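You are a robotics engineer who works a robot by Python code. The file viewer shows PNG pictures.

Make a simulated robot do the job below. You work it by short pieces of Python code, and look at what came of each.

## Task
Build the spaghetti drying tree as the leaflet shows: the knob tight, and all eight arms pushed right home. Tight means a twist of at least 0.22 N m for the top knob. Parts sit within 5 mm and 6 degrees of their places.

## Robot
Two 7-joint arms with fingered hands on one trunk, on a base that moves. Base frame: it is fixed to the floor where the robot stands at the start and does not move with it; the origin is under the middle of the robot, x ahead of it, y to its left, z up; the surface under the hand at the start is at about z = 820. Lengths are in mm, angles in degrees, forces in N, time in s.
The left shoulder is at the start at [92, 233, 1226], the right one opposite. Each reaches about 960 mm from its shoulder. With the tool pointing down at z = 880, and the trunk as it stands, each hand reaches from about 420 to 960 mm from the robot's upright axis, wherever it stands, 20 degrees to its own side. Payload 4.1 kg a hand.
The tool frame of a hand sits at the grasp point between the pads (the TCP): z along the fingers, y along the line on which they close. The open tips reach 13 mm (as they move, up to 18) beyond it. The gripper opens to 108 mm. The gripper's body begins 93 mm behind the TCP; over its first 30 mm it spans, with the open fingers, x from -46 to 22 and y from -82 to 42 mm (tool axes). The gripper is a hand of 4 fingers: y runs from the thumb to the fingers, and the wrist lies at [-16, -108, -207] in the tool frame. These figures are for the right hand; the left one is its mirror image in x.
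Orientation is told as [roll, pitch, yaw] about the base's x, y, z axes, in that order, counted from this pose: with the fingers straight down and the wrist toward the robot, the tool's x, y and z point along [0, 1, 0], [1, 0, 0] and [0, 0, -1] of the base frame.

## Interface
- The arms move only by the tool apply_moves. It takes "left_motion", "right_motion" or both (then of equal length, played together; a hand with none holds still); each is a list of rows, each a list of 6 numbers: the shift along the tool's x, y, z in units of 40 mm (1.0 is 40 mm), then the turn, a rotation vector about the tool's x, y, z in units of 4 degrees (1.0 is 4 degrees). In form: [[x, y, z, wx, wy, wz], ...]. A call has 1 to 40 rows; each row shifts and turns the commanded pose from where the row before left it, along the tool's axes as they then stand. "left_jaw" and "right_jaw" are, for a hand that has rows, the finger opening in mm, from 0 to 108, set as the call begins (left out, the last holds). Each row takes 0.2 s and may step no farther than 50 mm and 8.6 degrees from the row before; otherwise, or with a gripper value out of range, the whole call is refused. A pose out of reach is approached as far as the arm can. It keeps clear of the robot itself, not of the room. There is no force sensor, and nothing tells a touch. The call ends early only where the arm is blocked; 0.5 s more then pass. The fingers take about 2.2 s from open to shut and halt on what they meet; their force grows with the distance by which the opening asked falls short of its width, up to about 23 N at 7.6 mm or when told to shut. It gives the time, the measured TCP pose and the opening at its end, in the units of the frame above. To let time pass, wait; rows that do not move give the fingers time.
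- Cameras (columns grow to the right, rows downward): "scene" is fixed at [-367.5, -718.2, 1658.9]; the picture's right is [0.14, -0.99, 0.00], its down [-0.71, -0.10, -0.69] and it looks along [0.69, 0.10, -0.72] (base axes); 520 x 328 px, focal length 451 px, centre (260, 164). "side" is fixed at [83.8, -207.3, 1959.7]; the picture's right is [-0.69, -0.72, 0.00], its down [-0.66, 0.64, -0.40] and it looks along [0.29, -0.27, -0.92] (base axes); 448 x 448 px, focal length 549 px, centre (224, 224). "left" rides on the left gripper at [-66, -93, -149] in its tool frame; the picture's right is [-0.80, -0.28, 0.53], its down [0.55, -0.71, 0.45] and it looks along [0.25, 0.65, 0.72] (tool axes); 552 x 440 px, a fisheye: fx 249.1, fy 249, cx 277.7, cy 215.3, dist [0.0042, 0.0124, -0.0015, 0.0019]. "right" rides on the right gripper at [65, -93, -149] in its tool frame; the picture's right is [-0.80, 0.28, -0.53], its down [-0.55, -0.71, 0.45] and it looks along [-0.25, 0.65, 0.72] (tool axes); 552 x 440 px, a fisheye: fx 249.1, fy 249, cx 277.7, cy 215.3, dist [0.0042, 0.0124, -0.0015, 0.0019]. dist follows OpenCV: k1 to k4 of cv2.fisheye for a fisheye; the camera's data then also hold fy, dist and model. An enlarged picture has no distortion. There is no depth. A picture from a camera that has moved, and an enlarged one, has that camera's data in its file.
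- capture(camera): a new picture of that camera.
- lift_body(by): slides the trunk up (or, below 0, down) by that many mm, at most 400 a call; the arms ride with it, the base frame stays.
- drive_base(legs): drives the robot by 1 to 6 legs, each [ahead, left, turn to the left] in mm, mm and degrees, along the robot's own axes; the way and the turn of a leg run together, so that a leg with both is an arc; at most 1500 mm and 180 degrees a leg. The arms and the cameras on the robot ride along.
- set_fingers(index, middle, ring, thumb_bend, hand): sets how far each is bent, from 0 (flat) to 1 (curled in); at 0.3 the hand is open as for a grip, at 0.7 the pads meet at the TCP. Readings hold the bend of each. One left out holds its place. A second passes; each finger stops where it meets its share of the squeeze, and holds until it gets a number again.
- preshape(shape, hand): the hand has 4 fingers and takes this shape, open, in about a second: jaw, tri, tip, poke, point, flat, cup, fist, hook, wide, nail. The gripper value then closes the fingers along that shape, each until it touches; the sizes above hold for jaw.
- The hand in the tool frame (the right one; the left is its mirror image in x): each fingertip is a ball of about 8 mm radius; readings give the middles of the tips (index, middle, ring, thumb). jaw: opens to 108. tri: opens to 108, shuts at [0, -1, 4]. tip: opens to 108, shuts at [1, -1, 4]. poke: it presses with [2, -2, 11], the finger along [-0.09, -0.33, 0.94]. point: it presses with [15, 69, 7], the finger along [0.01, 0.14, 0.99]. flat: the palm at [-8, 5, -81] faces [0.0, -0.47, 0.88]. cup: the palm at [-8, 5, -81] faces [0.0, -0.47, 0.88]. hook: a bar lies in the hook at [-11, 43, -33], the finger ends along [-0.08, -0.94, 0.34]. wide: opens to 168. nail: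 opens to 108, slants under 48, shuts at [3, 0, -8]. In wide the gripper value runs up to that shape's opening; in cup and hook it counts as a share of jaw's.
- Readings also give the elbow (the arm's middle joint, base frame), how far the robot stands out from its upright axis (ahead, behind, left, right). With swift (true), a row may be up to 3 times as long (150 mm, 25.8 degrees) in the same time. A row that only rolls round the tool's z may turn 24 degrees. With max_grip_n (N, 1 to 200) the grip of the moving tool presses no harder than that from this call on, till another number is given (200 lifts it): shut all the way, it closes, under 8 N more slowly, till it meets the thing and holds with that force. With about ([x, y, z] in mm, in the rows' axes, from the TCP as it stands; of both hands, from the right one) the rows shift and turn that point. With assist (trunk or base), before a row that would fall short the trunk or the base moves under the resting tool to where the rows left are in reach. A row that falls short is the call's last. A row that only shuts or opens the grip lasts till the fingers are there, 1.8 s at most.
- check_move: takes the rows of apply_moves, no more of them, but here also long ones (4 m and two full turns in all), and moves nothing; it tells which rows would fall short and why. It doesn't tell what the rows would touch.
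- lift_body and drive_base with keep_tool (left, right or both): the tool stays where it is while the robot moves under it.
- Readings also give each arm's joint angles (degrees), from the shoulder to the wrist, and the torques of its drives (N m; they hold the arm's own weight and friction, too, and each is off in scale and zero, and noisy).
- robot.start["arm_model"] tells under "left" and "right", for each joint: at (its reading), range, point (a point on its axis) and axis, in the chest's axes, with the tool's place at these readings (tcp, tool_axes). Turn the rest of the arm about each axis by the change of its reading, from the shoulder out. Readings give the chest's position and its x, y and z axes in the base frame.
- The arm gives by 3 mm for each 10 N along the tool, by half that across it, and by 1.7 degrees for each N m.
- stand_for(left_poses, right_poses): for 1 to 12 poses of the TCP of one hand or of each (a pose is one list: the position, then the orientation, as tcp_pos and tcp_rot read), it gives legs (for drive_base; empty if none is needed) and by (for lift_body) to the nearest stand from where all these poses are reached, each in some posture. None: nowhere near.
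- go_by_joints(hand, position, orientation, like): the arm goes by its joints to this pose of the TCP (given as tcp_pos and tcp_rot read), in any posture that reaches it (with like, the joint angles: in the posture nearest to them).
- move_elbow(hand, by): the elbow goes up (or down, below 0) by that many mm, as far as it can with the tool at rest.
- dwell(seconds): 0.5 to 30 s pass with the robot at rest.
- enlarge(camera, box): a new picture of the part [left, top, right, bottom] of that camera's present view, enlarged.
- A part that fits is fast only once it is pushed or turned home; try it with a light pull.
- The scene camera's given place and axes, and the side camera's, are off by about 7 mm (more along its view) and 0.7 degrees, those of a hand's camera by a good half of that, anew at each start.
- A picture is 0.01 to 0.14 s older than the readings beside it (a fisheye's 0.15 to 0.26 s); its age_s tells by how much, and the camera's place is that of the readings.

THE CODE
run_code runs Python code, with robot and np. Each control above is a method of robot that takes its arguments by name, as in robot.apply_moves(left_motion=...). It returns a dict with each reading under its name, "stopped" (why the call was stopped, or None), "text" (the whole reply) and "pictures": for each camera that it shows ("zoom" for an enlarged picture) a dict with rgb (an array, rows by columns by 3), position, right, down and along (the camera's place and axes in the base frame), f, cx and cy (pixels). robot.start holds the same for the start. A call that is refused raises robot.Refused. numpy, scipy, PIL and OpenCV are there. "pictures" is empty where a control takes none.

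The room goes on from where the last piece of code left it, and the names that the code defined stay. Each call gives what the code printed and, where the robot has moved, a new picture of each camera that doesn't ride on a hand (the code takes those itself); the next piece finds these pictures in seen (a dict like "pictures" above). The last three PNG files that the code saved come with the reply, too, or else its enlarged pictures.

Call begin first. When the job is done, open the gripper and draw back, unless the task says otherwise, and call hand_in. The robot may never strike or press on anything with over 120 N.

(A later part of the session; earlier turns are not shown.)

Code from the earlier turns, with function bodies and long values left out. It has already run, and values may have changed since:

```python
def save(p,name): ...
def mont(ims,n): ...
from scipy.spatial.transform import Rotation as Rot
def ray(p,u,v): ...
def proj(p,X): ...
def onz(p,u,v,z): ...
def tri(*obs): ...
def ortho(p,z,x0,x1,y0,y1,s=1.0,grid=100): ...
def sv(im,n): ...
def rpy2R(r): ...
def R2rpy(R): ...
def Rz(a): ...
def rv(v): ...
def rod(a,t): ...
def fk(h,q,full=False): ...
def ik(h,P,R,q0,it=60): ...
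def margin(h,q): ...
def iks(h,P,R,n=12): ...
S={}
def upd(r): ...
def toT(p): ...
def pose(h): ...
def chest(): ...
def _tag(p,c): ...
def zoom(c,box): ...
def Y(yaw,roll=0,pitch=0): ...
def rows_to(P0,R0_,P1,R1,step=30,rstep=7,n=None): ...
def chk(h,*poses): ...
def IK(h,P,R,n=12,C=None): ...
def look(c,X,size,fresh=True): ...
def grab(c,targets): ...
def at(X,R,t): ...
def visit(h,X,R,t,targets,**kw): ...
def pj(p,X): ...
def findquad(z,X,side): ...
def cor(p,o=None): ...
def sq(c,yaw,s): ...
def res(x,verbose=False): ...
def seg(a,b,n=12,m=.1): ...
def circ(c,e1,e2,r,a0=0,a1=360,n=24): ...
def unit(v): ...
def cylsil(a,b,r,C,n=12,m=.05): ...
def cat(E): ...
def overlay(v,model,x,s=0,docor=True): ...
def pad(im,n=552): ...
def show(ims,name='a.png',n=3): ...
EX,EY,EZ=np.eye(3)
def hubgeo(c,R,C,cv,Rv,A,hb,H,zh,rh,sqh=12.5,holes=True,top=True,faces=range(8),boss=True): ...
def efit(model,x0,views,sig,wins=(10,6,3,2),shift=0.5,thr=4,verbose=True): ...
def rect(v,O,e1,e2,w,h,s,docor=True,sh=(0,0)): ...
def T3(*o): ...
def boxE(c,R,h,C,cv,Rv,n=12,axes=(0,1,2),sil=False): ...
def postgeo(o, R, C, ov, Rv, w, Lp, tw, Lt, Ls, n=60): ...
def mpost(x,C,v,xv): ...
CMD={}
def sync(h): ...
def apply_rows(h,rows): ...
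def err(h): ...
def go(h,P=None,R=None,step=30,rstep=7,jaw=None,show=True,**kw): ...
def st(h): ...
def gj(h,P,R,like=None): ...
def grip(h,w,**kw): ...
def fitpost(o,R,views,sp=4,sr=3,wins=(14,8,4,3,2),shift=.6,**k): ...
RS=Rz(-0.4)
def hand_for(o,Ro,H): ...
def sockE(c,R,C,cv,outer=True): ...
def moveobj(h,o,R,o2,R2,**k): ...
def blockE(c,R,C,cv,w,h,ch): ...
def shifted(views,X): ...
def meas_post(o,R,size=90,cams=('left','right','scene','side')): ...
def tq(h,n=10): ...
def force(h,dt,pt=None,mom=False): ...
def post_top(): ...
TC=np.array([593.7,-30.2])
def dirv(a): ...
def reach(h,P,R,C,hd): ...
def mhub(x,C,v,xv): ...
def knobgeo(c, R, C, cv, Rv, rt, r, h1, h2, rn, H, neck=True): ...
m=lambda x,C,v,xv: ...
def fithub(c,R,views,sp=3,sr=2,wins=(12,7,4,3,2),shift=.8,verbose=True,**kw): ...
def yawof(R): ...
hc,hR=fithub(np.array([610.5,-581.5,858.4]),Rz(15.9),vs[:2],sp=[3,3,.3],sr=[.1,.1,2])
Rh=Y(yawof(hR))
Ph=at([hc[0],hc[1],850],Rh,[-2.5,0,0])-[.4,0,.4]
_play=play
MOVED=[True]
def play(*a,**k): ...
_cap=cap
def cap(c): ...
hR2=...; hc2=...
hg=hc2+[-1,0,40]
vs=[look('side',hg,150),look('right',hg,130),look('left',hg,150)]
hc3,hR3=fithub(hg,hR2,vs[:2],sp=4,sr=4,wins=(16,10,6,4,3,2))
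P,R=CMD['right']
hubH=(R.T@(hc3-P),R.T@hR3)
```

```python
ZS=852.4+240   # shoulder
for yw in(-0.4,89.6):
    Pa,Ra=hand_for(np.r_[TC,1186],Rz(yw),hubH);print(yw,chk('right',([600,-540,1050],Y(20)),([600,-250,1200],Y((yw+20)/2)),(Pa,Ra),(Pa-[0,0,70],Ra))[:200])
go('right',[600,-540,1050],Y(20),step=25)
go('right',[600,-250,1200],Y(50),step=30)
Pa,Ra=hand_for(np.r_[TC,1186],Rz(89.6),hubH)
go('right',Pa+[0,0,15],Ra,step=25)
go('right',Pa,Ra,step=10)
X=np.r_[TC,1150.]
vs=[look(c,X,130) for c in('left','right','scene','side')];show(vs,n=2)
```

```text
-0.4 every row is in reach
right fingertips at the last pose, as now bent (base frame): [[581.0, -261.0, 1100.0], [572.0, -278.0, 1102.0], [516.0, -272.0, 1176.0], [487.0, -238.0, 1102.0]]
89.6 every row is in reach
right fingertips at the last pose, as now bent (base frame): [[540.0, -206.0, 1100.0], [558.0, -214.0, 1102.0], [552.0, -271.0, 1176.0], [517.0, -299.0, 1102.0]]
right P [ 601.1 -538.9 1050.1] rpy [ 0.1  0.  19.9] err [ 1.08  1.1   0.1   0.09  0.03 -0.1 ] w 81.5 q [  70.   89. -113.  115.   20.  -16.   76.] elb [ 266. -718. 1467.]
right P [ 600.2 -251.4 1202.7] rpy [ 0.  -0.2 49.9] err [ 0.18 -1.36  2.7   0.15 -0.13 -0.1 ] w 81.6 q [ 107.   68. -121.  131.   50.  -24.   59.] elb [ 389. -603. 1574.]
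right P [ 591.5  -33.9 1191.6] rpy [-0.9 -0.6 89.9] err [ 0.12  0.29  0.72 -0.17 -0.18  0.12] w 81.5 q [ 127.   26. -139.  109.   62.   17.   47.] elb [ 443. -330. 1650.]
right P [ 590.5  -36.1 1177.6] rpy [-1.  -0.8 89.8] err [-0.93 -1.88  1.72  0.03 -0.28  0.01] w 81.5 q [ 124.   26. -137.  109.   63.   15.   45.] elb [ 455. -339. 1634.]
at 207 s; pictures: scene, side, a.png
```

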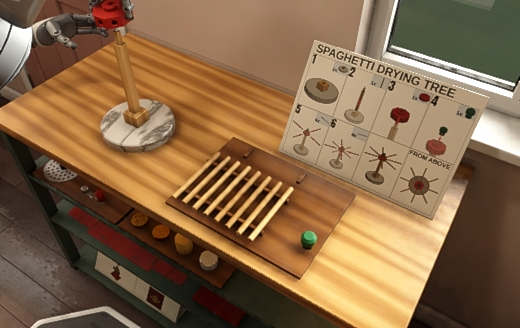

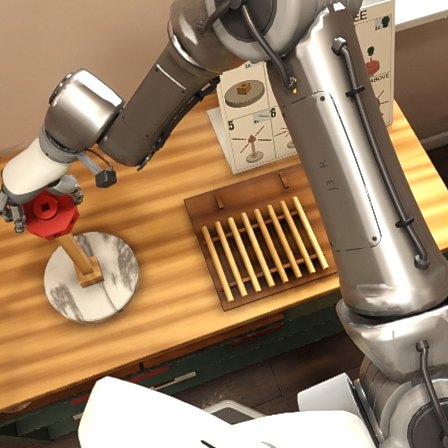

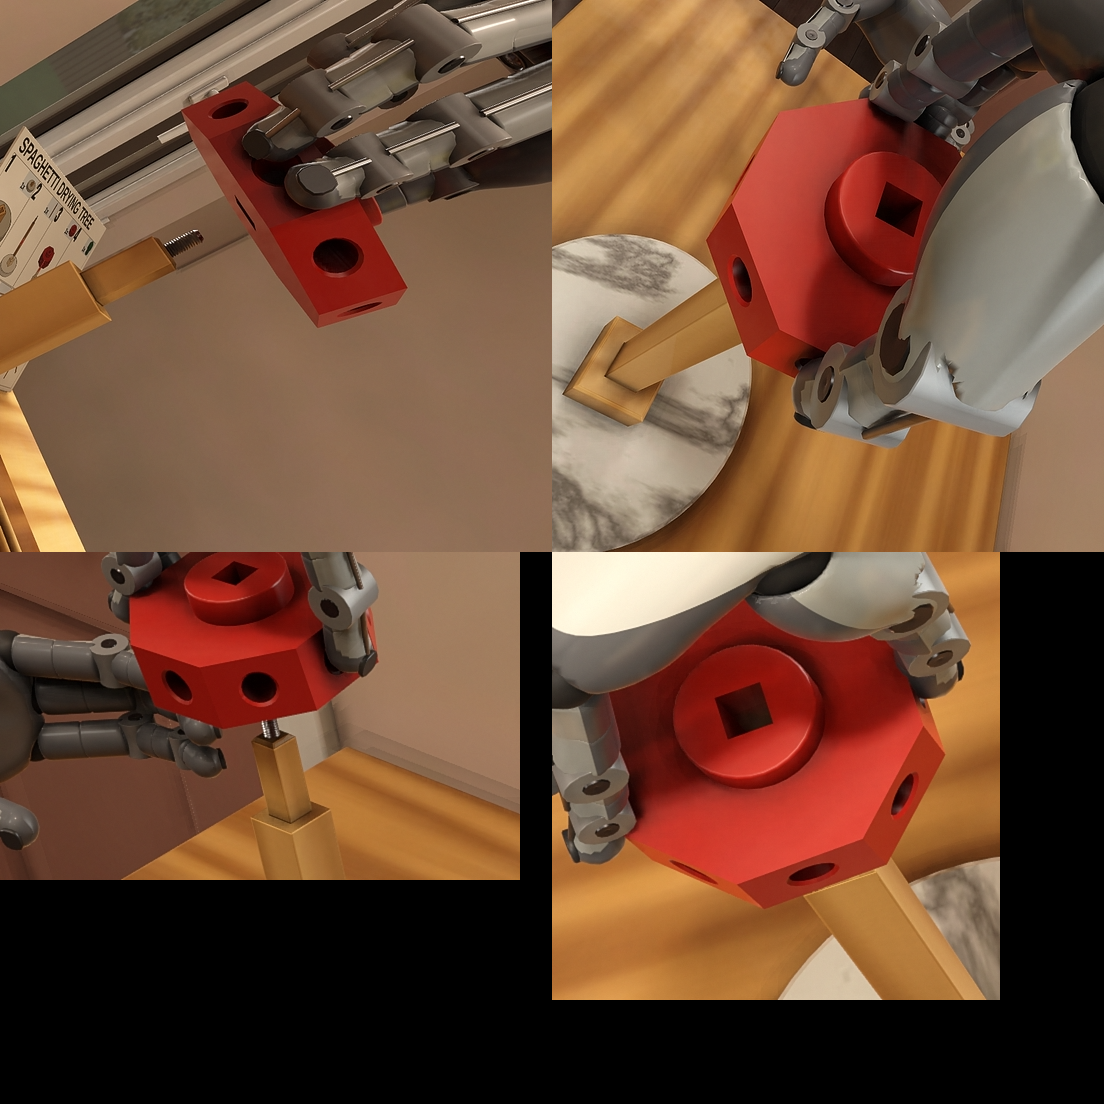

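```python
FOOT=np.r_[TC,852.4]
def topE(o,R,C,ov,Rv,zmin=150):
    E=postgeo(o,R,C,ov,Rv,22,240,12,33.5,14);out=[]
    for P,T in E:
        out.append((P,T))
    return out
def hub_vs_post(vs,hc,hR,wins=(14,8,5,3,2),tenon=True):
    def mp(x,C,v,xv): 
        E=postgeo(FOOT,rv(x[:3])@RS,C,FOOT,RS,22,240,12,33.5,14)
        return E if v['cam']!='side' else E[:3]
    x=efit(mp,np.zeros(3),vs,[.3,.3,.5],wins=(16,10,5,3,2),shift=2);Rp=rv(x)@RS
    vs=shifted(vs,np.r_[TC,ZS+20])
    c,R=fithub(hc,hR,vs,sp=3,sr=1.5,wins=wins,shift=.3)
    tip=FOOT+Rp@[0,0,274]
    rel=R.T@(tip-c);rot=Rot.from_matrix(R@Rz(-90*round(yawof(R)/90))@Rp.T).as_rotvec(degrees=True)
    print('tenon top rel hub axis (table axes)',(R@[rel[0],rel[1],0]).round(2),'below hub bottom',round(-26-rel[2],1),'hub rot rel post',rot.round(2))
    return c,R,Rp
hc,hR,Rp=hub_vs_post([vs[0],vs[2],vs[3]],np.r_[TC,1187],Rz(89.6));show(efit.ims)
```

```text
fit [-0.17  0.06 -0.25] sd [0.06 0.1  0.22] inl [(66, 246), (55, 246), (81, 180)] sh [[-1.6, 0.6], [-0.8, -0.0], [0.1, -0.4]]
fit [-2.26 -3.31 -2.36 -1.52 -6.88  0.62] sd [0.18 0.24 0.21 0.09 0.08 0.12] inl [(104, 144), (145, 204), (127, 188)] sh [[-0.2, -0.2], [-0.4, -0.1], [0.3, 0.1]]
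tenon top rel hub axis (table axes) [-4.38  5.6  -0.67] below hub bottom 32.0 hub rot rel post [-1.36 -6.94  0.88]
at 207 s; pictures: a.png
```

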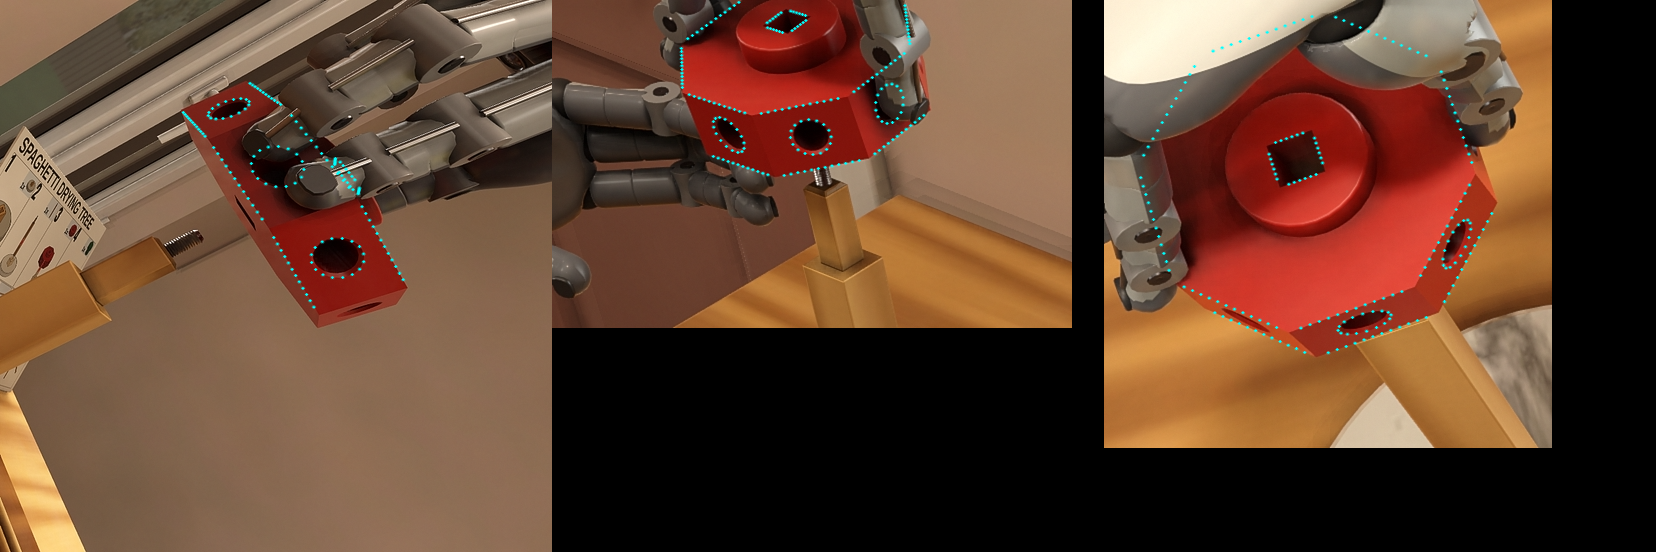

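```python
def over(Rp,h): return FOOT+Rp@[0,0,h]
moveobj('right',hc,hR,over(Rp,240+34+14+8+26),Rp@Rz(90),step=4,rstep=2)
print(S['right_fingertips'])
vs=[look(c,X,120) for c in('left','scene','side')]
hc,hR,Rp=hub_vs_post(vs,over(Rp,322),Rp@Rz(90));show(efit.ims)
```

```text
right P [ 592.1  -30.6 1167.1] rpy [ 6.1 -2.1 88.8] err [-0.89 -0.81  1.41  0.06 -0.14  0.06] w 81.5 q [ 123.   23. -142.  104.   58.   26.   55.] elb [ 464. -318. 1622.]
[[10.7, 52.4, 6.4], [-9.0, 48.0, 4.4], [-27.3, -3.8, -70.0], [-5.0, -45.0, 2.9]]
fit [-0.17  0.09 -0.28] sd [0.07 0.1  0.23] inl [(62, 246), (55, 246), (75, 180)] sh [[-1.8, 0.5], [-0.9, 0.0], [0.1, -0.3]]
fit [-0.57 -0.2   0.09  0.01 -0.07  0.07] sd [0.18 0.24 0.21 0.09 0.07 0.11] inl [(109, 144), (154, 204), (137, 188)] sh [[-0.2, -0.2], [-0.3, -0.0], [0.2, 0.1]]
tenon top rel hub axis (table axes) [ 0.61  0.21 -0.  ] below hub bottom 22.1 hub rot rel post [ 0.01 -0.09  0.1 ]
at 209 s; pictures: scene, side, a.png
```

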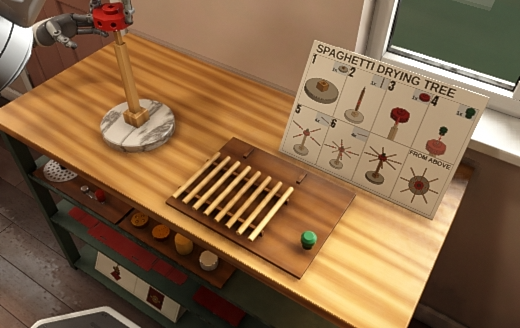

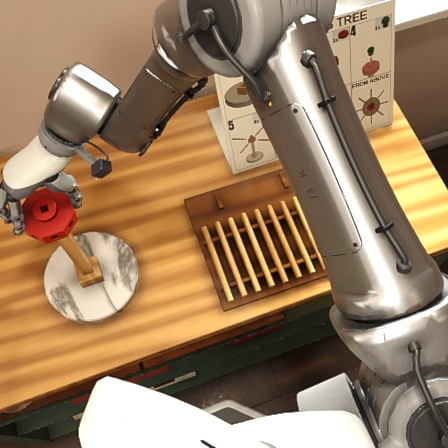

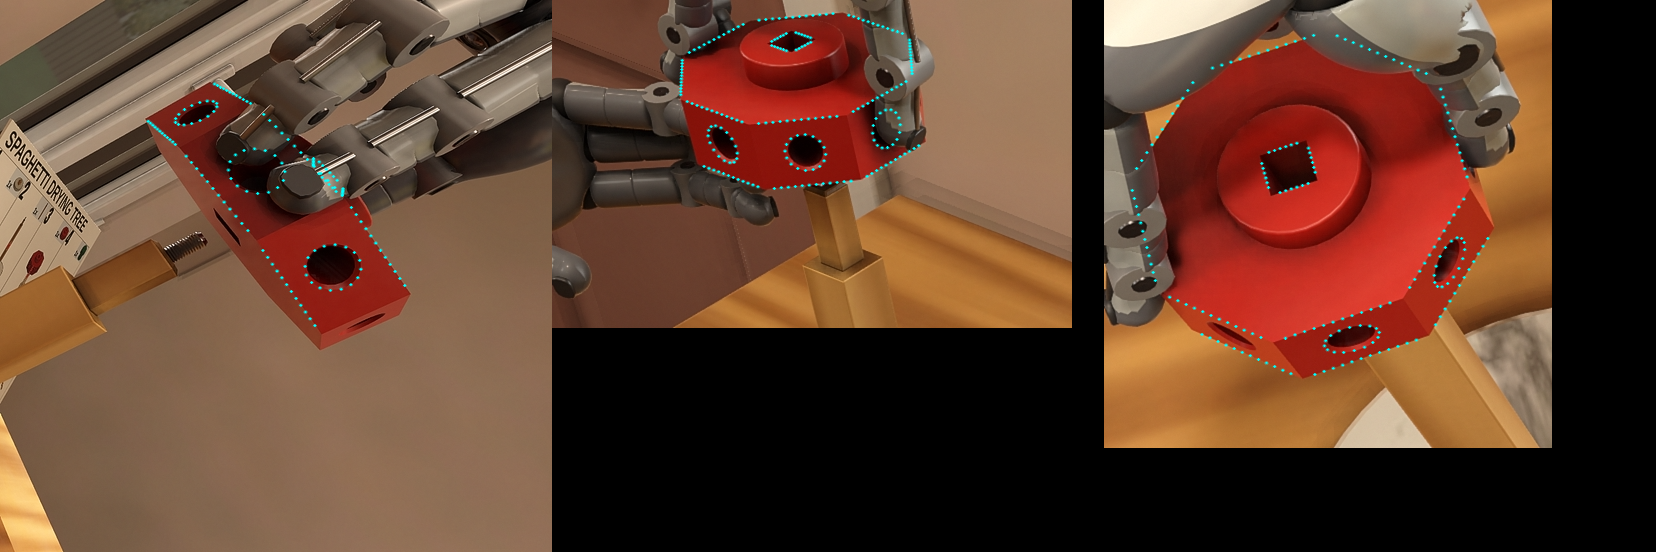

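```python
moveobj('right',hc,hR,over(Rp,304),Rp@Rz(90),step=3,rstep=2)
T0=tq('right',6)[0];P0=CMD['right'][0].copy()
for d in(4,7,12,20,30,36,39,42):
    go('right',P0-Rp[:,2]*d,step=1.5 if d<13 else 3,show=False)
    F=force('right',tq('right',4)[0]-T0);print(d,err('right').round(1),F.round(1))
    if np.linalg.norm(F[:3])>9: break
vs=[look(c,np.r_[TC,1115],120) for c in('left','scene','side')];show(vs)
```

```text
right P [ 594.2  -31.2 1148. ] rpy [ 6.1 -2.1 88.8] err [ 0.57 -1.62  0.4   0.07 -0.23  0.16] w 81.6 q [ 119.   24. -140.  102.   54.   23.   56.] elb [ 475. -331. 1601.]
4 [-1.  -1.   0.6  0.1 -0.2  0.2] [ 0.1  0.1 -0.2  0.   0.  -0. ]
7 [-0.8 -1.5  0.6  0.1 -0.2  0.2] [ 0.1 -0.1 -0.1  0.   0.   0. ]
12 [ 0.1 -1.7 -0.   0.1 -0.2  0.2] [ 0.4  0.3 -0.3  0.1  0.   0. ]
20 [-0.1 -2.2  1.6  0.1 -0.2  0.2] [ 0.4  0.2 -0.5  0.1  0.1  0. ]
30 [ 1.  -0.9  1.   0.1 -0.2  0.2] [ 0.7 -0.1 -0.3  0.1  0.1  0. ]
36 [-0.  -1.5  0.8  0.1 -0.2  0.2] [ 0.9 -0.  -0.4  0.1  0.1  0. ]
39 [ 0.5 -2.   0.2 -0.  -0.2  0.2] [ 1.   0.1 -0.7  0.2  0.1  0. ]
42 [-0.2 -0.9  3.1  0.2 -0.3  0.2] [1.1 0.4 4.2 0.1 0.1 0. ]
at 239 s; pictures: scene, side, a.png
```

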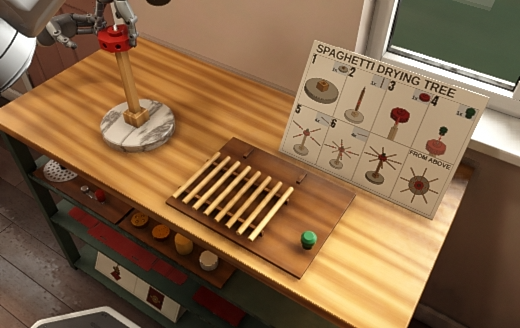

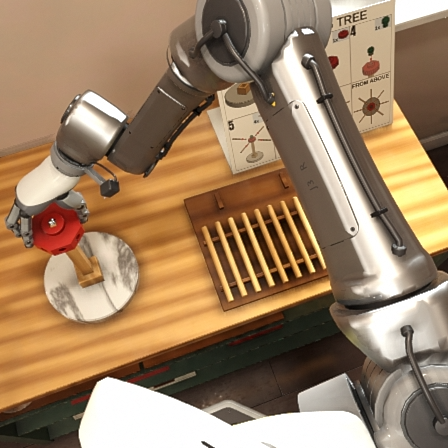

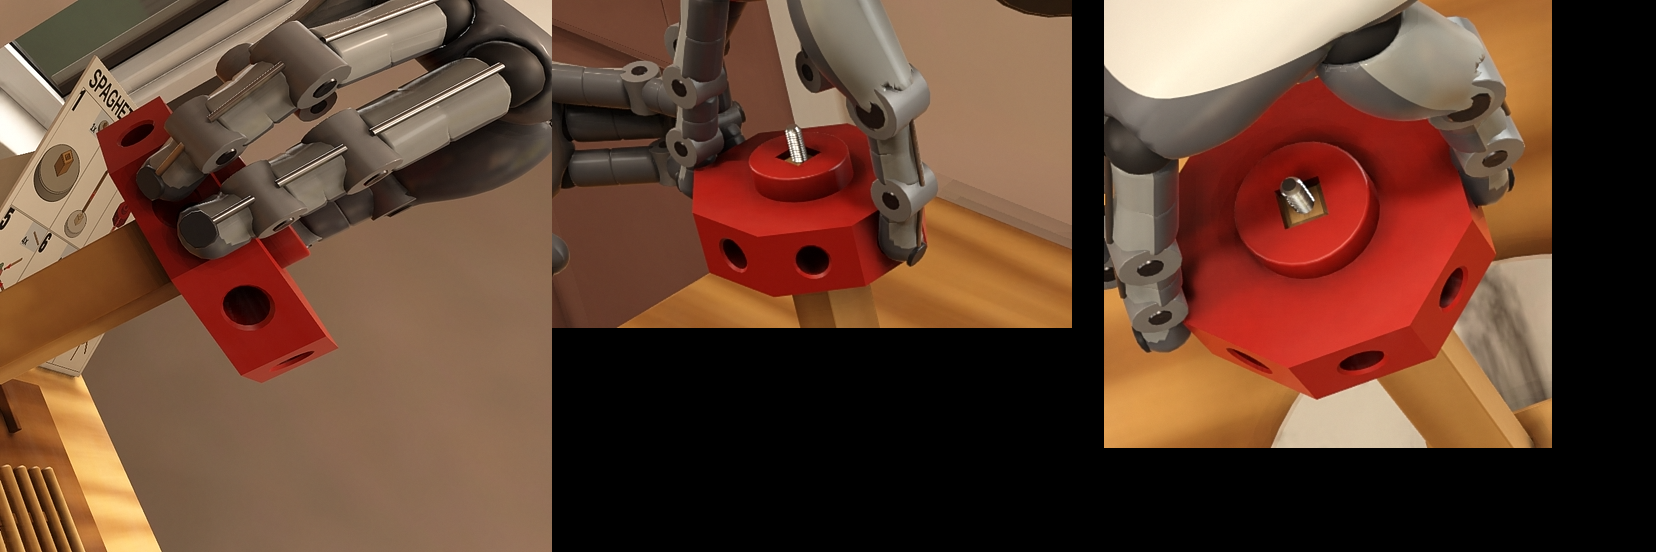

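```python
go('right',P0-Rp[:,2]*41,step=1.5,show=False)
grip('right',106)
go('right',CMD['right'][0]+[0,0,70],step=12)
vs=[look(c,np.r_[TC,1115],120) for c in('left','scene','side','right')]
hc,hR=fithub(np.r_[TC,ZS+26],Rz(-.4),vs,sp=2,sr=1,shift=1.5);print(hc,Rot.from_matrix(hR).as_euler('xyz',degrees=True))
show(efit.ims,n=2)
go('right',[560,-250,1200],Y(70),step=30)
KN=np.array([488.3,-613.4,832.3]);RK=Y(45);PK=at(KN+[0,0,24.7],RK,[-1,0,3.5])
print(chk('right',([500,-550,1050],RK),(PK+[0,0,60],RK),(PK,RK))[:200])
go('right',[500,-560,1050],RK,step=35,jaw=70)
go('right',PK+[0,0,45],RK,step=20)
kv=[look(c,KN+[0,0,20],90) for c in('right','side','scene')]
KD=[10.42,16.83,5.42,18.2,12.04,36.5]
def fitknob(c,R,vs,sp=3,sr=2,wins=(14,8,5,3,2),shift=.8):
    m=lambda x,C,v,xv: knobgeo(c+R@[0,0,25]+x[:3]-rv([x[3],x[4],0])@R@[0,0,25],rv([x[3],x[4],0])@R,C,c,R,*KD)
    x=efit(m,np.zeros(5),vs,np.r_[np.broadcast_to(sp,3),sr,sr],wins=wins,shift=shift);R2=rv([x[3],x[4],0])@R
    return c+R@[0,0,25]+x[:3]-R2@[0,0,25],R2
kc,kR=fitknob(KN,np.eye(3),kv[:2],sp=[3,3,.3],sr=.05);print(kc);show(efit.ims+kv[2:],'b.png')
```

```text
right w 104.6 [[9.7, 61.1, 4.4], [-10.2, 60.5, 4.4], [-27.2, -7.8, -60.1], [-7.0, -59.6, 1.6]] [0.3, 0.31, 0.95, 0.32]
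right P [ 593.4  -31.9 1177.7] rpy [ 6.  -2.  88.9] err [-0.17 -2.15  1.1  -0.03 -0.33  0.26] w 103.1 q [ 123.   25. -141.  103.   52.   25.   60.] elb [ 462. -331. 1624.]
fit [-0.83 -0.28  0.64  0.03 -0.22  0.12] sd [0.31 0.22 0.37 0.06 0.07 0.1 ] inl [(174, 204), (182, 204), (152, 188), (112, 144)] sh [[-2.6, 0.3], [-0.7, 0.2], [-0.2, -0.2], [-0.5, -0.4]]
[ 592.87  -30.48 1119.04] [ 0.03 -0.22 -0.28]
right P [ 558.4 -252.3 1200. ] rpy [-0.2 -0.2 70.1] err [-1.63 -2.33 -0.    0.12 -0.26  0.1 ] w 103.1 q [ 122.   62. -144.  131.   47.   -0.   50.] elb [ 380. -564. 1637.]
every row is in reach
right fingertips at the last pose, as now bent (base frame): [[269.0, -720.0, 857.0], [277.0, -738.0, 856.0], [220.0, -780.0, 921.0], [164.0, -781.0, 859.0]]
right P [ 500.3 -560.3 1049.6] rpy [-0.  -0.2 45. ] err [ 0.3  -0.29 -0.4   0.14 -0.14  0.  ] w 70.5 q [  96.   96. -147.  123.   54.    2.   18.] elb [ 221. -723. 1521.]
right P [ 489.2 -613.4  904.4] rpy [ 0.1 -0.2 45. ] err [ 1.58 -0.7  -1.1   0.21 -0.07  0.  ] w 70.5 q [  55.   85. -118.  104.   63.   12.    4.] elb [ 253. -726. 1413.]
fit [ 0.75  0.39 -0.02 -0.   -0.  ] sd [0.45 0.54 0.28 0.05 0.05] inl [(57, 74), (56, 74)] sh [[0.5, 0.1], [0.1, 0.4]]
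[ 489.05 -613.01  832.28]
at 252 s; pictures: scene, side, a.png, b.png
```

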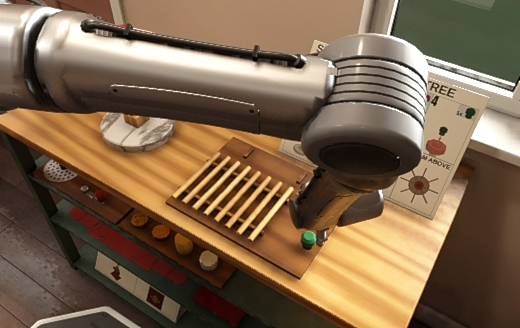

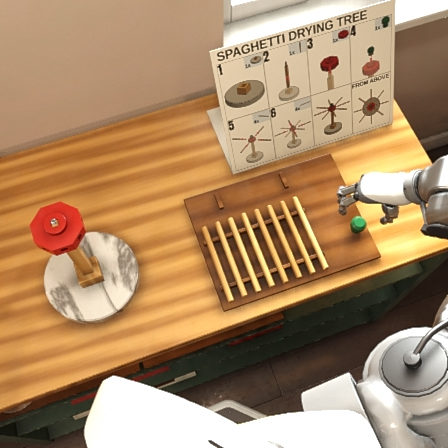

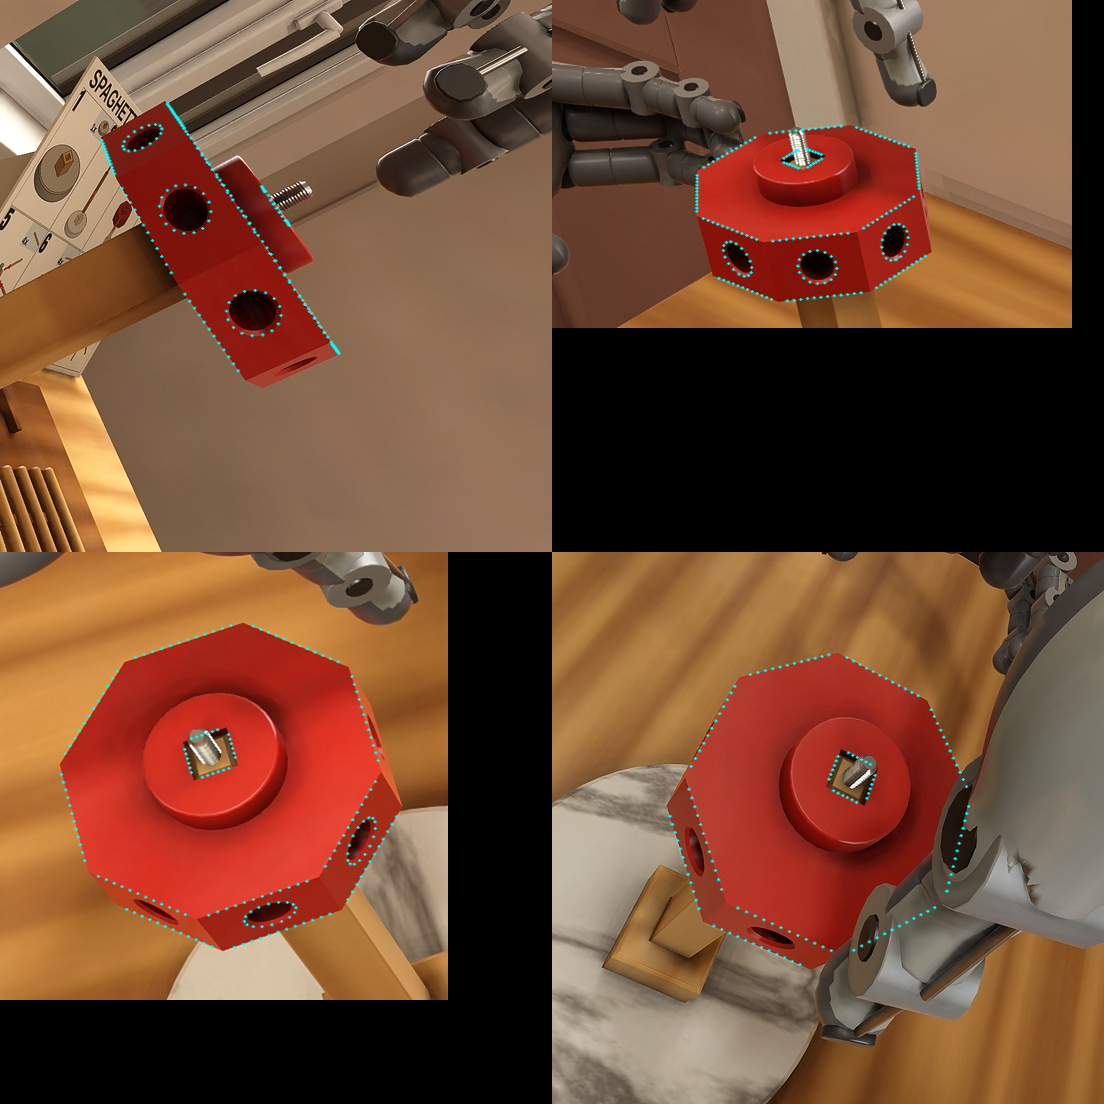

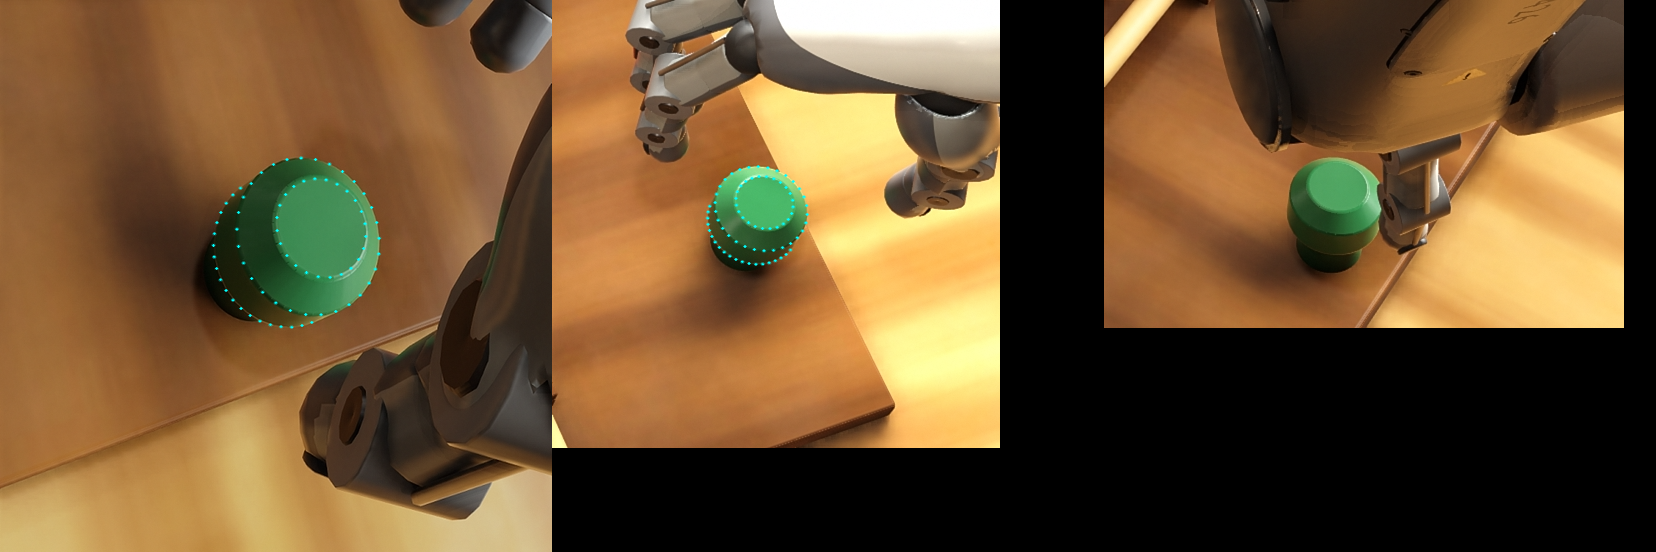

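```python
PK=at(KN+[0,0,24.7],RK,[-1,0,4])
go('right',PK,RK,step=10,jaw=56)
grip('right',0)
go('right',PK+[0,0,40],step=8);print(S['right_fingertips'])
kv=[look(c,KN+[0,0,60],80) for c in('right','side','scene','left')]
kc,kR=fitknob(KN+[0,0,40],np.eye(3),kv[:2],sp=3,sr=3)
P,R=CMD['right'];print(R.T@(kc+kR@[0,0,24.7]-P),R.T@kR[:,2]);show(efit.ims+kv[2:],n=2)
```

```text
right P [ 488.9 -613.   861.2] rpy [ 0.1 -0.2 45. ] err [ 1.3  -0.28  0.2   0.21 -0.07  0.  ] w 55.3 q [  49.   80. -114.   98.   65.   14.    1.] elb [ 270. -720. 1374.]
right w 24.9 [[10.1, 20.0, 5.2], [-10.0, 18.2, 3.4], [-27.7, -8.2, -66.3], [-1.1, -23.0, 2.8]] [0.61, 0.63, 0.99, 0.59]
right P [ 489.3 -613.8  900.4] rpy [-0.  -0.2 45. ] err [ 1.73 -1.07 -0.6   0.14 -0.14  0.  ] w 22.9 q [  53.   85. -116.  104.   62.   12.    4.] elb [ 254. -726. 1411.]
[[9.5, 19.9, 5.0], [-10.0, 16.6, 3.8], [-26.9, -3.5, -70.7], [-1.1, -23.0, 2.8]]
fit [-1.93  0.81 -0.51 -2.09 -0.83] sd [0.46 0.59 0.58 0.25 0.26] inl [(67, 106), (41, 74)] sh [[-0.0, -0.3], [0.5, 0.2]]
[ 0.92 -0.79  4.51] [ 0.04  0.02 -1.  ]
at 257 s; pictures: scene, side, a.png
```

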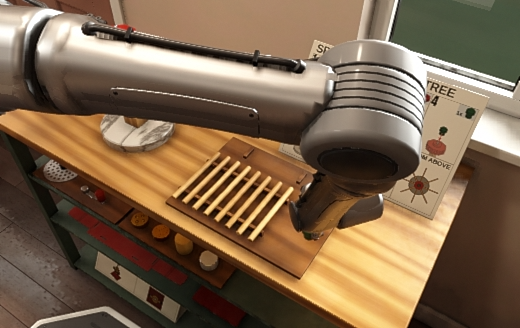

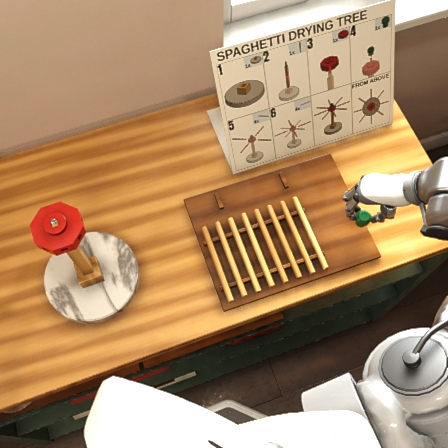

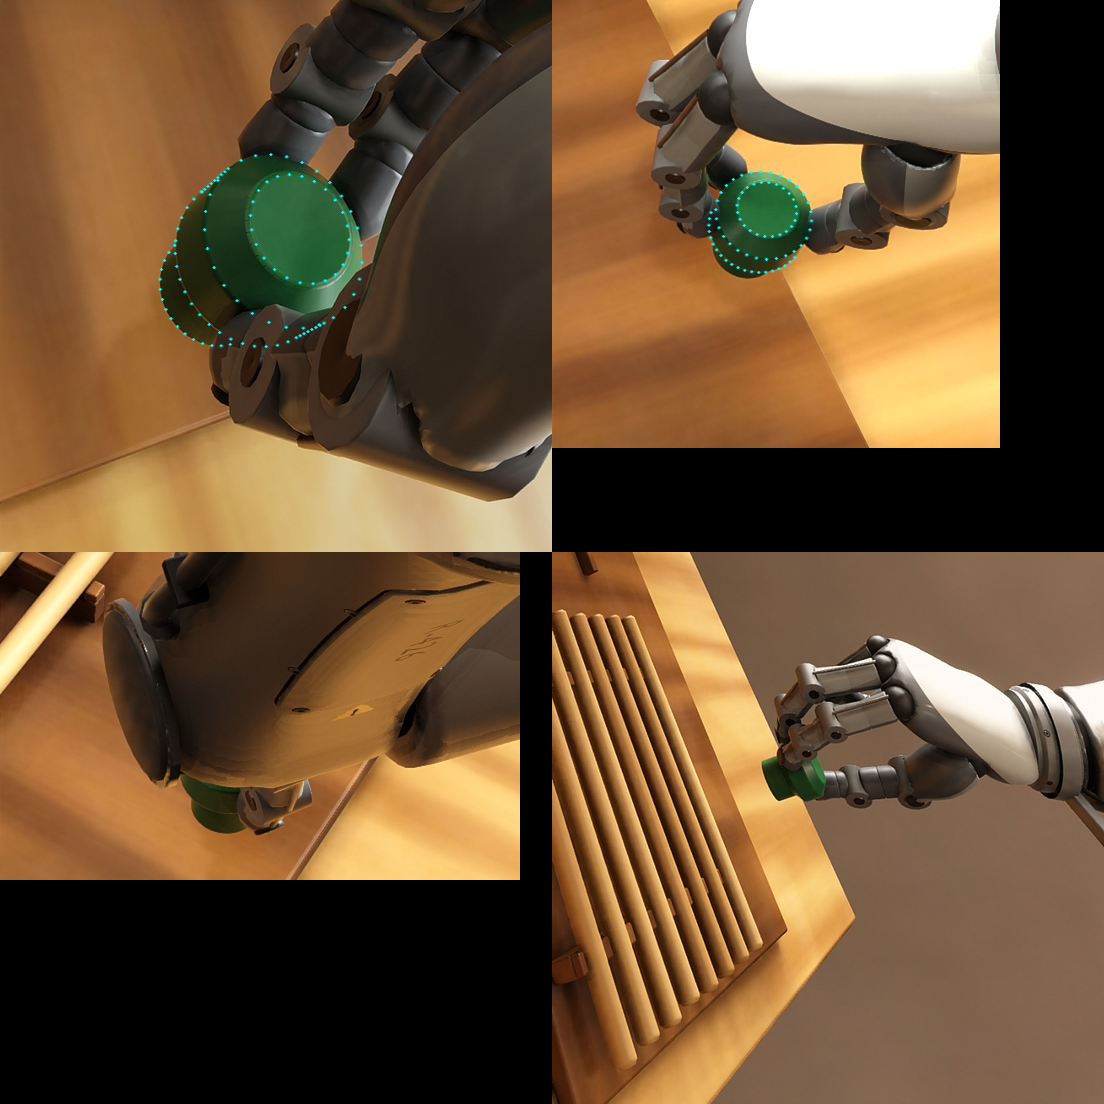

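```python
knobH=(R.T@(kc-P),R.T@kR[:,2])
go('right',[520,-540,1050],Y(50),step=25)
go('right',[580,-220,1210],Y(80),step=30)
AX=hc[:2].copy()
Rk=Y(110);Pk=at(np.r_[AX,1156],Rk,knobH[0])
go('right',Pk+[0,0,15],Rk,step=25);go('right',Pk,Rk,step=8)
for y1 in(150,140,130): print(y1,chk('right',(Pk-[0,0,20],Y(y1)))[:160].split('\n')[0])
for y1 in(-50,-30,-10): print(y1,chk('right',(Pk-[0,0,20],Y(50)),(Pk-[0,0,20],Y(y1)))[:160].split('\n')[0])
def knob_vs_hub(kc,kR,cams=('left','scene','side','right'),size=100,wins=(14,8,5,3,2)):
    global hc,hR
    vs=[look(c,np.r_[AX,1140],size) for c in cams]
    hc,hR=fithub(hc,hR,vs,sp=[1.5,1.5,.3],sr=.5,shift=1.5,boss=False)
    vs=shifted(vs,hc)
    kc,kR=fitknob(kc,kR,vs,shift=.3,wins=wins)
    print('hub',hc.round(2),'knob bottom rel boss top',(kc-hc-hR@[0,0,10]).round(2),'axis',kR[:,2].round(3),'hub axis',hR[:,2].round(3))
    return kc,kR
kc,kR=knob_vs_hub(np.r_[AX,1156],np.eye(3));show(efit.ims,n=2)
```

```text
right P [ 520.7 -540.7 1050.8] rpy [ 0.  -0.2 49.8] err [ 0.75 -0.68  0.8   0.15 -0.13 -0.2 ] w 21.1 q [  93.   92. -146.  118.   32.    8.   39.] elb [ 253. -711. 1519.]
right P [ 581.3 -220.9 1210. ] rpy [ 0.1 -0.5 79.9] err [ 1.27 -0.87 -0.    0.51  0.01 -0.1 ] w 21.1 q [ 120.   57. -142.  116.    7.   16.   84.] elb [ 405. -537. 1627.]
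right P [ 593.   -29.6 1202. ] rpy [ -0.5  -0.1 110.1] err [ 0.48 -0.27  1.81  0.27 -0.44  0.1 ] w 21.2 q [ 115.   30. -128.   90.    6.   36.   80.] elb [ 484. -370. 1591.]
right P [ 592.9  -29.8 1186.3] rpy [ -0.4  -0.1 110.1] err [ 0.42 -0.4   1.11  0.23 -0.34  0.1 ] w 21.2 q [ 113.   29. -128.   90.    5.   35.   80.] elb [ 486. -370. 1576.]
150 every row is in reach
140 every row is in reach
130 every row is in reach
-50 every row is in reach
-30 every row is in reach
-10 every row is in reach
fit [ 0.88 -0.38  0.2   0.02 -0.    0.04] sd [0.34 0.24 0.22 0.05 0.06 0.1 ] inl [(160, 180), (161, 180), (129, 164), (94, 120)] sh [[-3.0, 0.2], [-1.5, 0.7], [-0.3, 0.7], [0.7, 0.9]]
fit [-3.2  -1.99  1.91 -0.85 -1.29] sd [0.16 0.21 0.2  0.2  0.19] inl [(49, 94), (73, 118), (33, 74), (52, 106)] sh [[-0.1, -0.1], [-0.2, -0.0], [0.2, -0.1], [-0.0, -0.2]]
hub [ 593.75  -30.86 1119.24] knob bottom rel boss top [-3.47 -1.97 28.69] axis [-0.02  0.01  1.  ] hub axis [-0. -0.  1.]
at 267 s; pictures: scene, side, a.png
```

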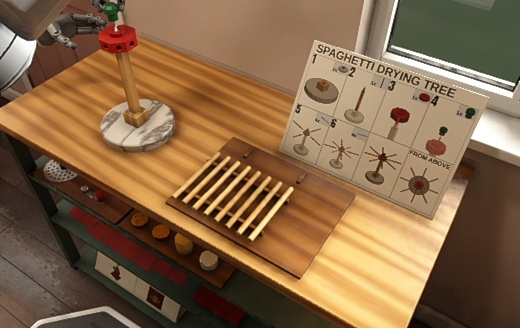

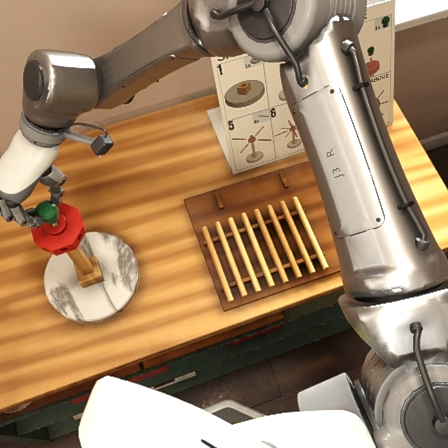

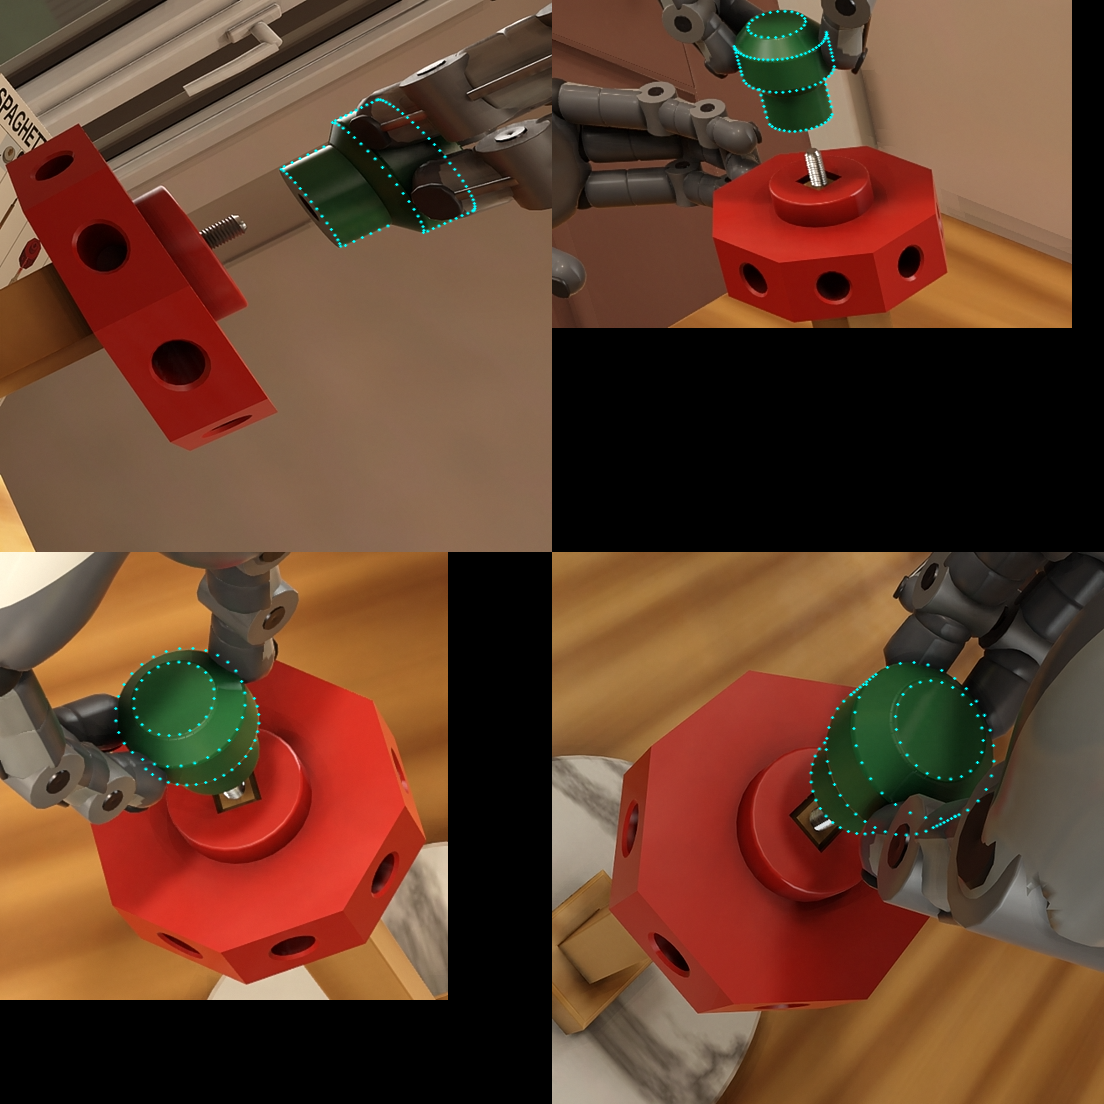

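```python
AX=np.array([593.2,-30.5])
tgt=hc+hR@[0,0,10+16]
moveobj('right',kc,kR,tgt,np.eye(3),step=3,rstep=1)
kc,kR=knob_vs_hub(tgt,np.eye(3),wins=(8,5,3,2));show(efit.ims,n=2);print(S['right_fingertips'])
```

```text
right P [ 596.8  -28.8 1174.1] rpy [  0.7  -1.3 110.1] err [ 0.32 -0.98  1.6   0.13 -0.19  0.11] w 22.0 q [ 111.   29. -128.   88.    6.   36.   79.] elb [ 492. -370. 1562.]
fit [-0.32 -0.61  0.19 -0.01 -0.03 -0.03] sd [0.32 0.23 0.21 0.05 0.05 0.08] inl [(164, 180), (158, 180), (132, 164), (109, 136)] sh [[-3.4, -0.2], [-1.7, 0.5], [-0.9, 0.7], [-0.5, 0.3]]
fit [-0.36 -1.02  1.23 -0.39  1.1 ] sd [0.16 0.21 0.2  0.2  0.19] inl [(40, 94), (74, 118), (32, 74), (48, 106)] sh [[-0.1, -0.1], [-0.2, -0.0], [0.2, -0.1], [-0.1, -0.1]]
hub [ 593.42  -31.47 1119.42] knob bottom rel boss top [-0.58 -0.59 17.05] axis [0.02 0.01 1.  ] hub axis [-0. -0.  1.]
[[9.9, 18.8, 4.4], [-10.6, 17.3, 3.3], [-26.9, -3.5, -70.7], [-0.9, -22.3, 2.9]]
at 270 s; pictures: scene, side, a.png
```

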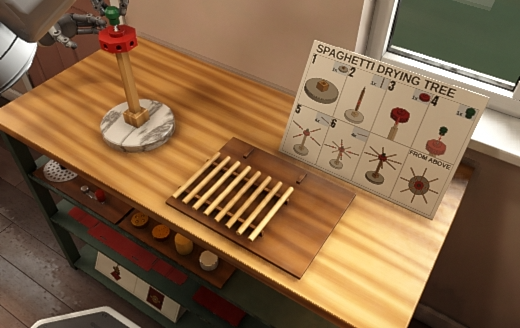

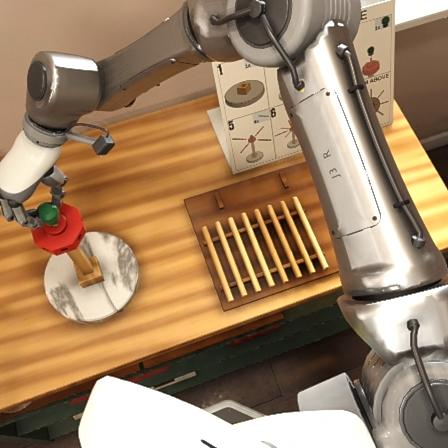

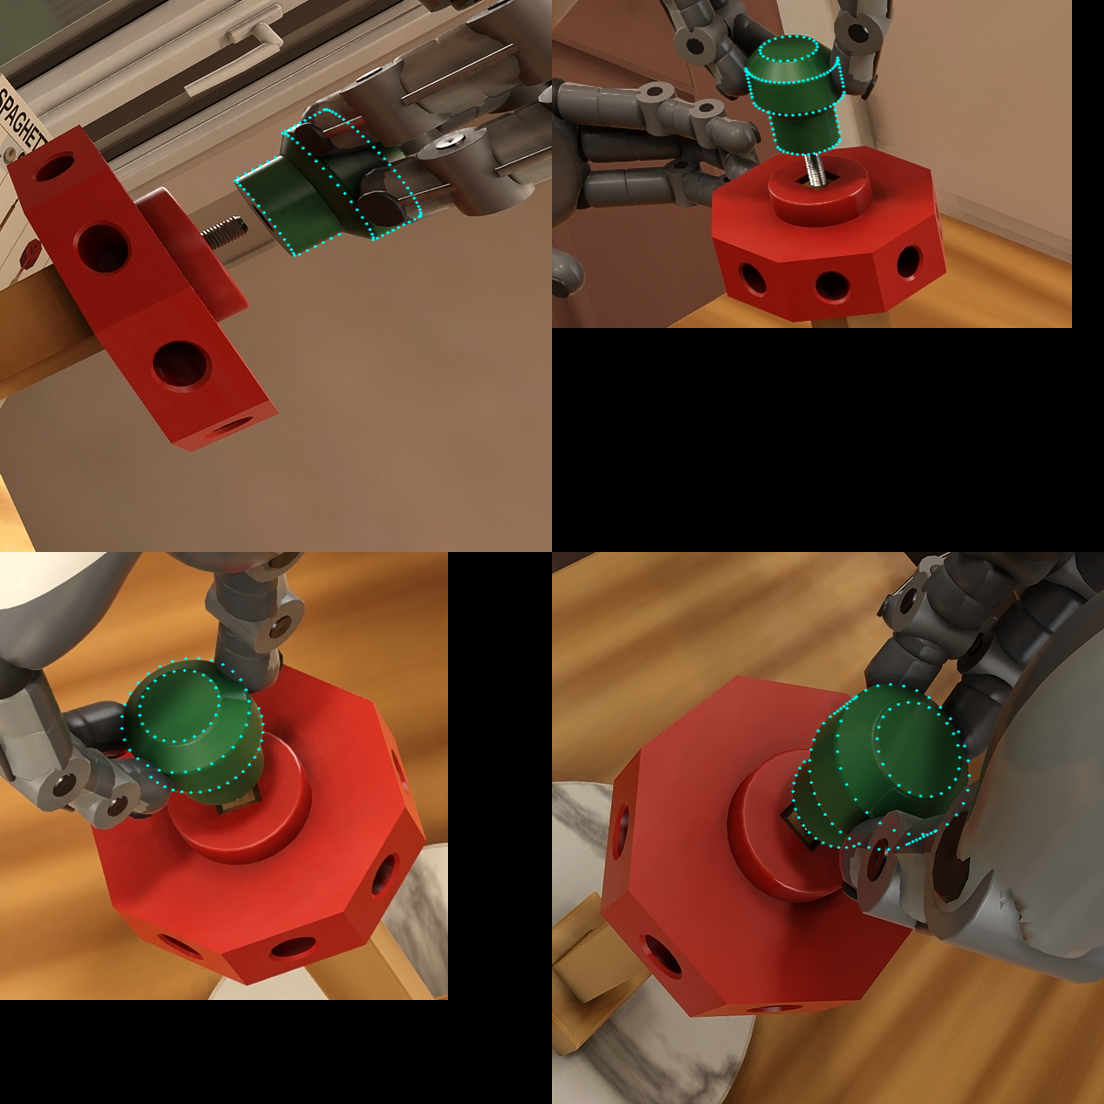

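```python
tgt=hc+hR@[0,0,10+15]
moveobj('right',kc,kR,tgt,rv([0.2,0.5,0]),step=3,rstep=1)
P,R=CMD['right'];knobH=(R.T@(tgt-P),R.T@EZ);print(knobH)
T0=tq('right',8)[0];P0=P.copy();tgt0=tgt.copy()
for d in(2,4,6,8,10,12,14):
    go('right',P0-[0,0,d],step=1,show=False)
    F=force('right',tq('right',4)[0]-T0);print(d,err('right').round(1),F.round(1))
    if F[2]>3: break
vs=[look(c,np.r_[AX,1140],80) for c in('left','scene')];show(vs)
```

```text
right P [ 596.2  -30.4 1171.9] rpy [  0.4  -1.4 110.1] err [-0.53 -2.96  1.37 -0.26  0.16  0.1 ] w 22.0 q [ 111.   29. -128.   88.    6.   36.   78.] elb [ 495. -371. 1558.]
(array([ 4.54, -3.3 , 26.04]), array([ 0.  ,  0.03, -1.  ]))
2 [ 0.2 -2.1  1.1 -0.3  0.2  0.1] [-0. -0.  0. -0. -0. -0.]
4 [ 1.4 -1.7  0.4 -0.3  0.2  0.1] [ 0.1 -0.1  0.2 -0.   0.   0. ]
6 [ 0.3 -0.9  1.3 -0.3  0.2  0.1] [ 0.1  0.1 -0.   0.   0.  -0. ]
8 [-0.4 -1.6  1.1 -0.3  0.2  0.1] [ 0.1  0.   0.1 -0.   0.  -0. ]
10 [-0.1 -0.6  0.4 -0.3  0.   0.1] [ 0.4 -0.  -1.8 -0.   0.   0. ]
12 [ 0.9 -1.8  2.6 -0.3  0.   0.1] [ 0.2  0.   2.3 -0.  -0.  -0. ]
14 [ 0.1 -1.9  3.7 -0.2  0.1  0.1] [ 0.1  0.5  6.9 -0.1 -0.1  0. ]
at 296 s; pictures: scene, side, a.png
```

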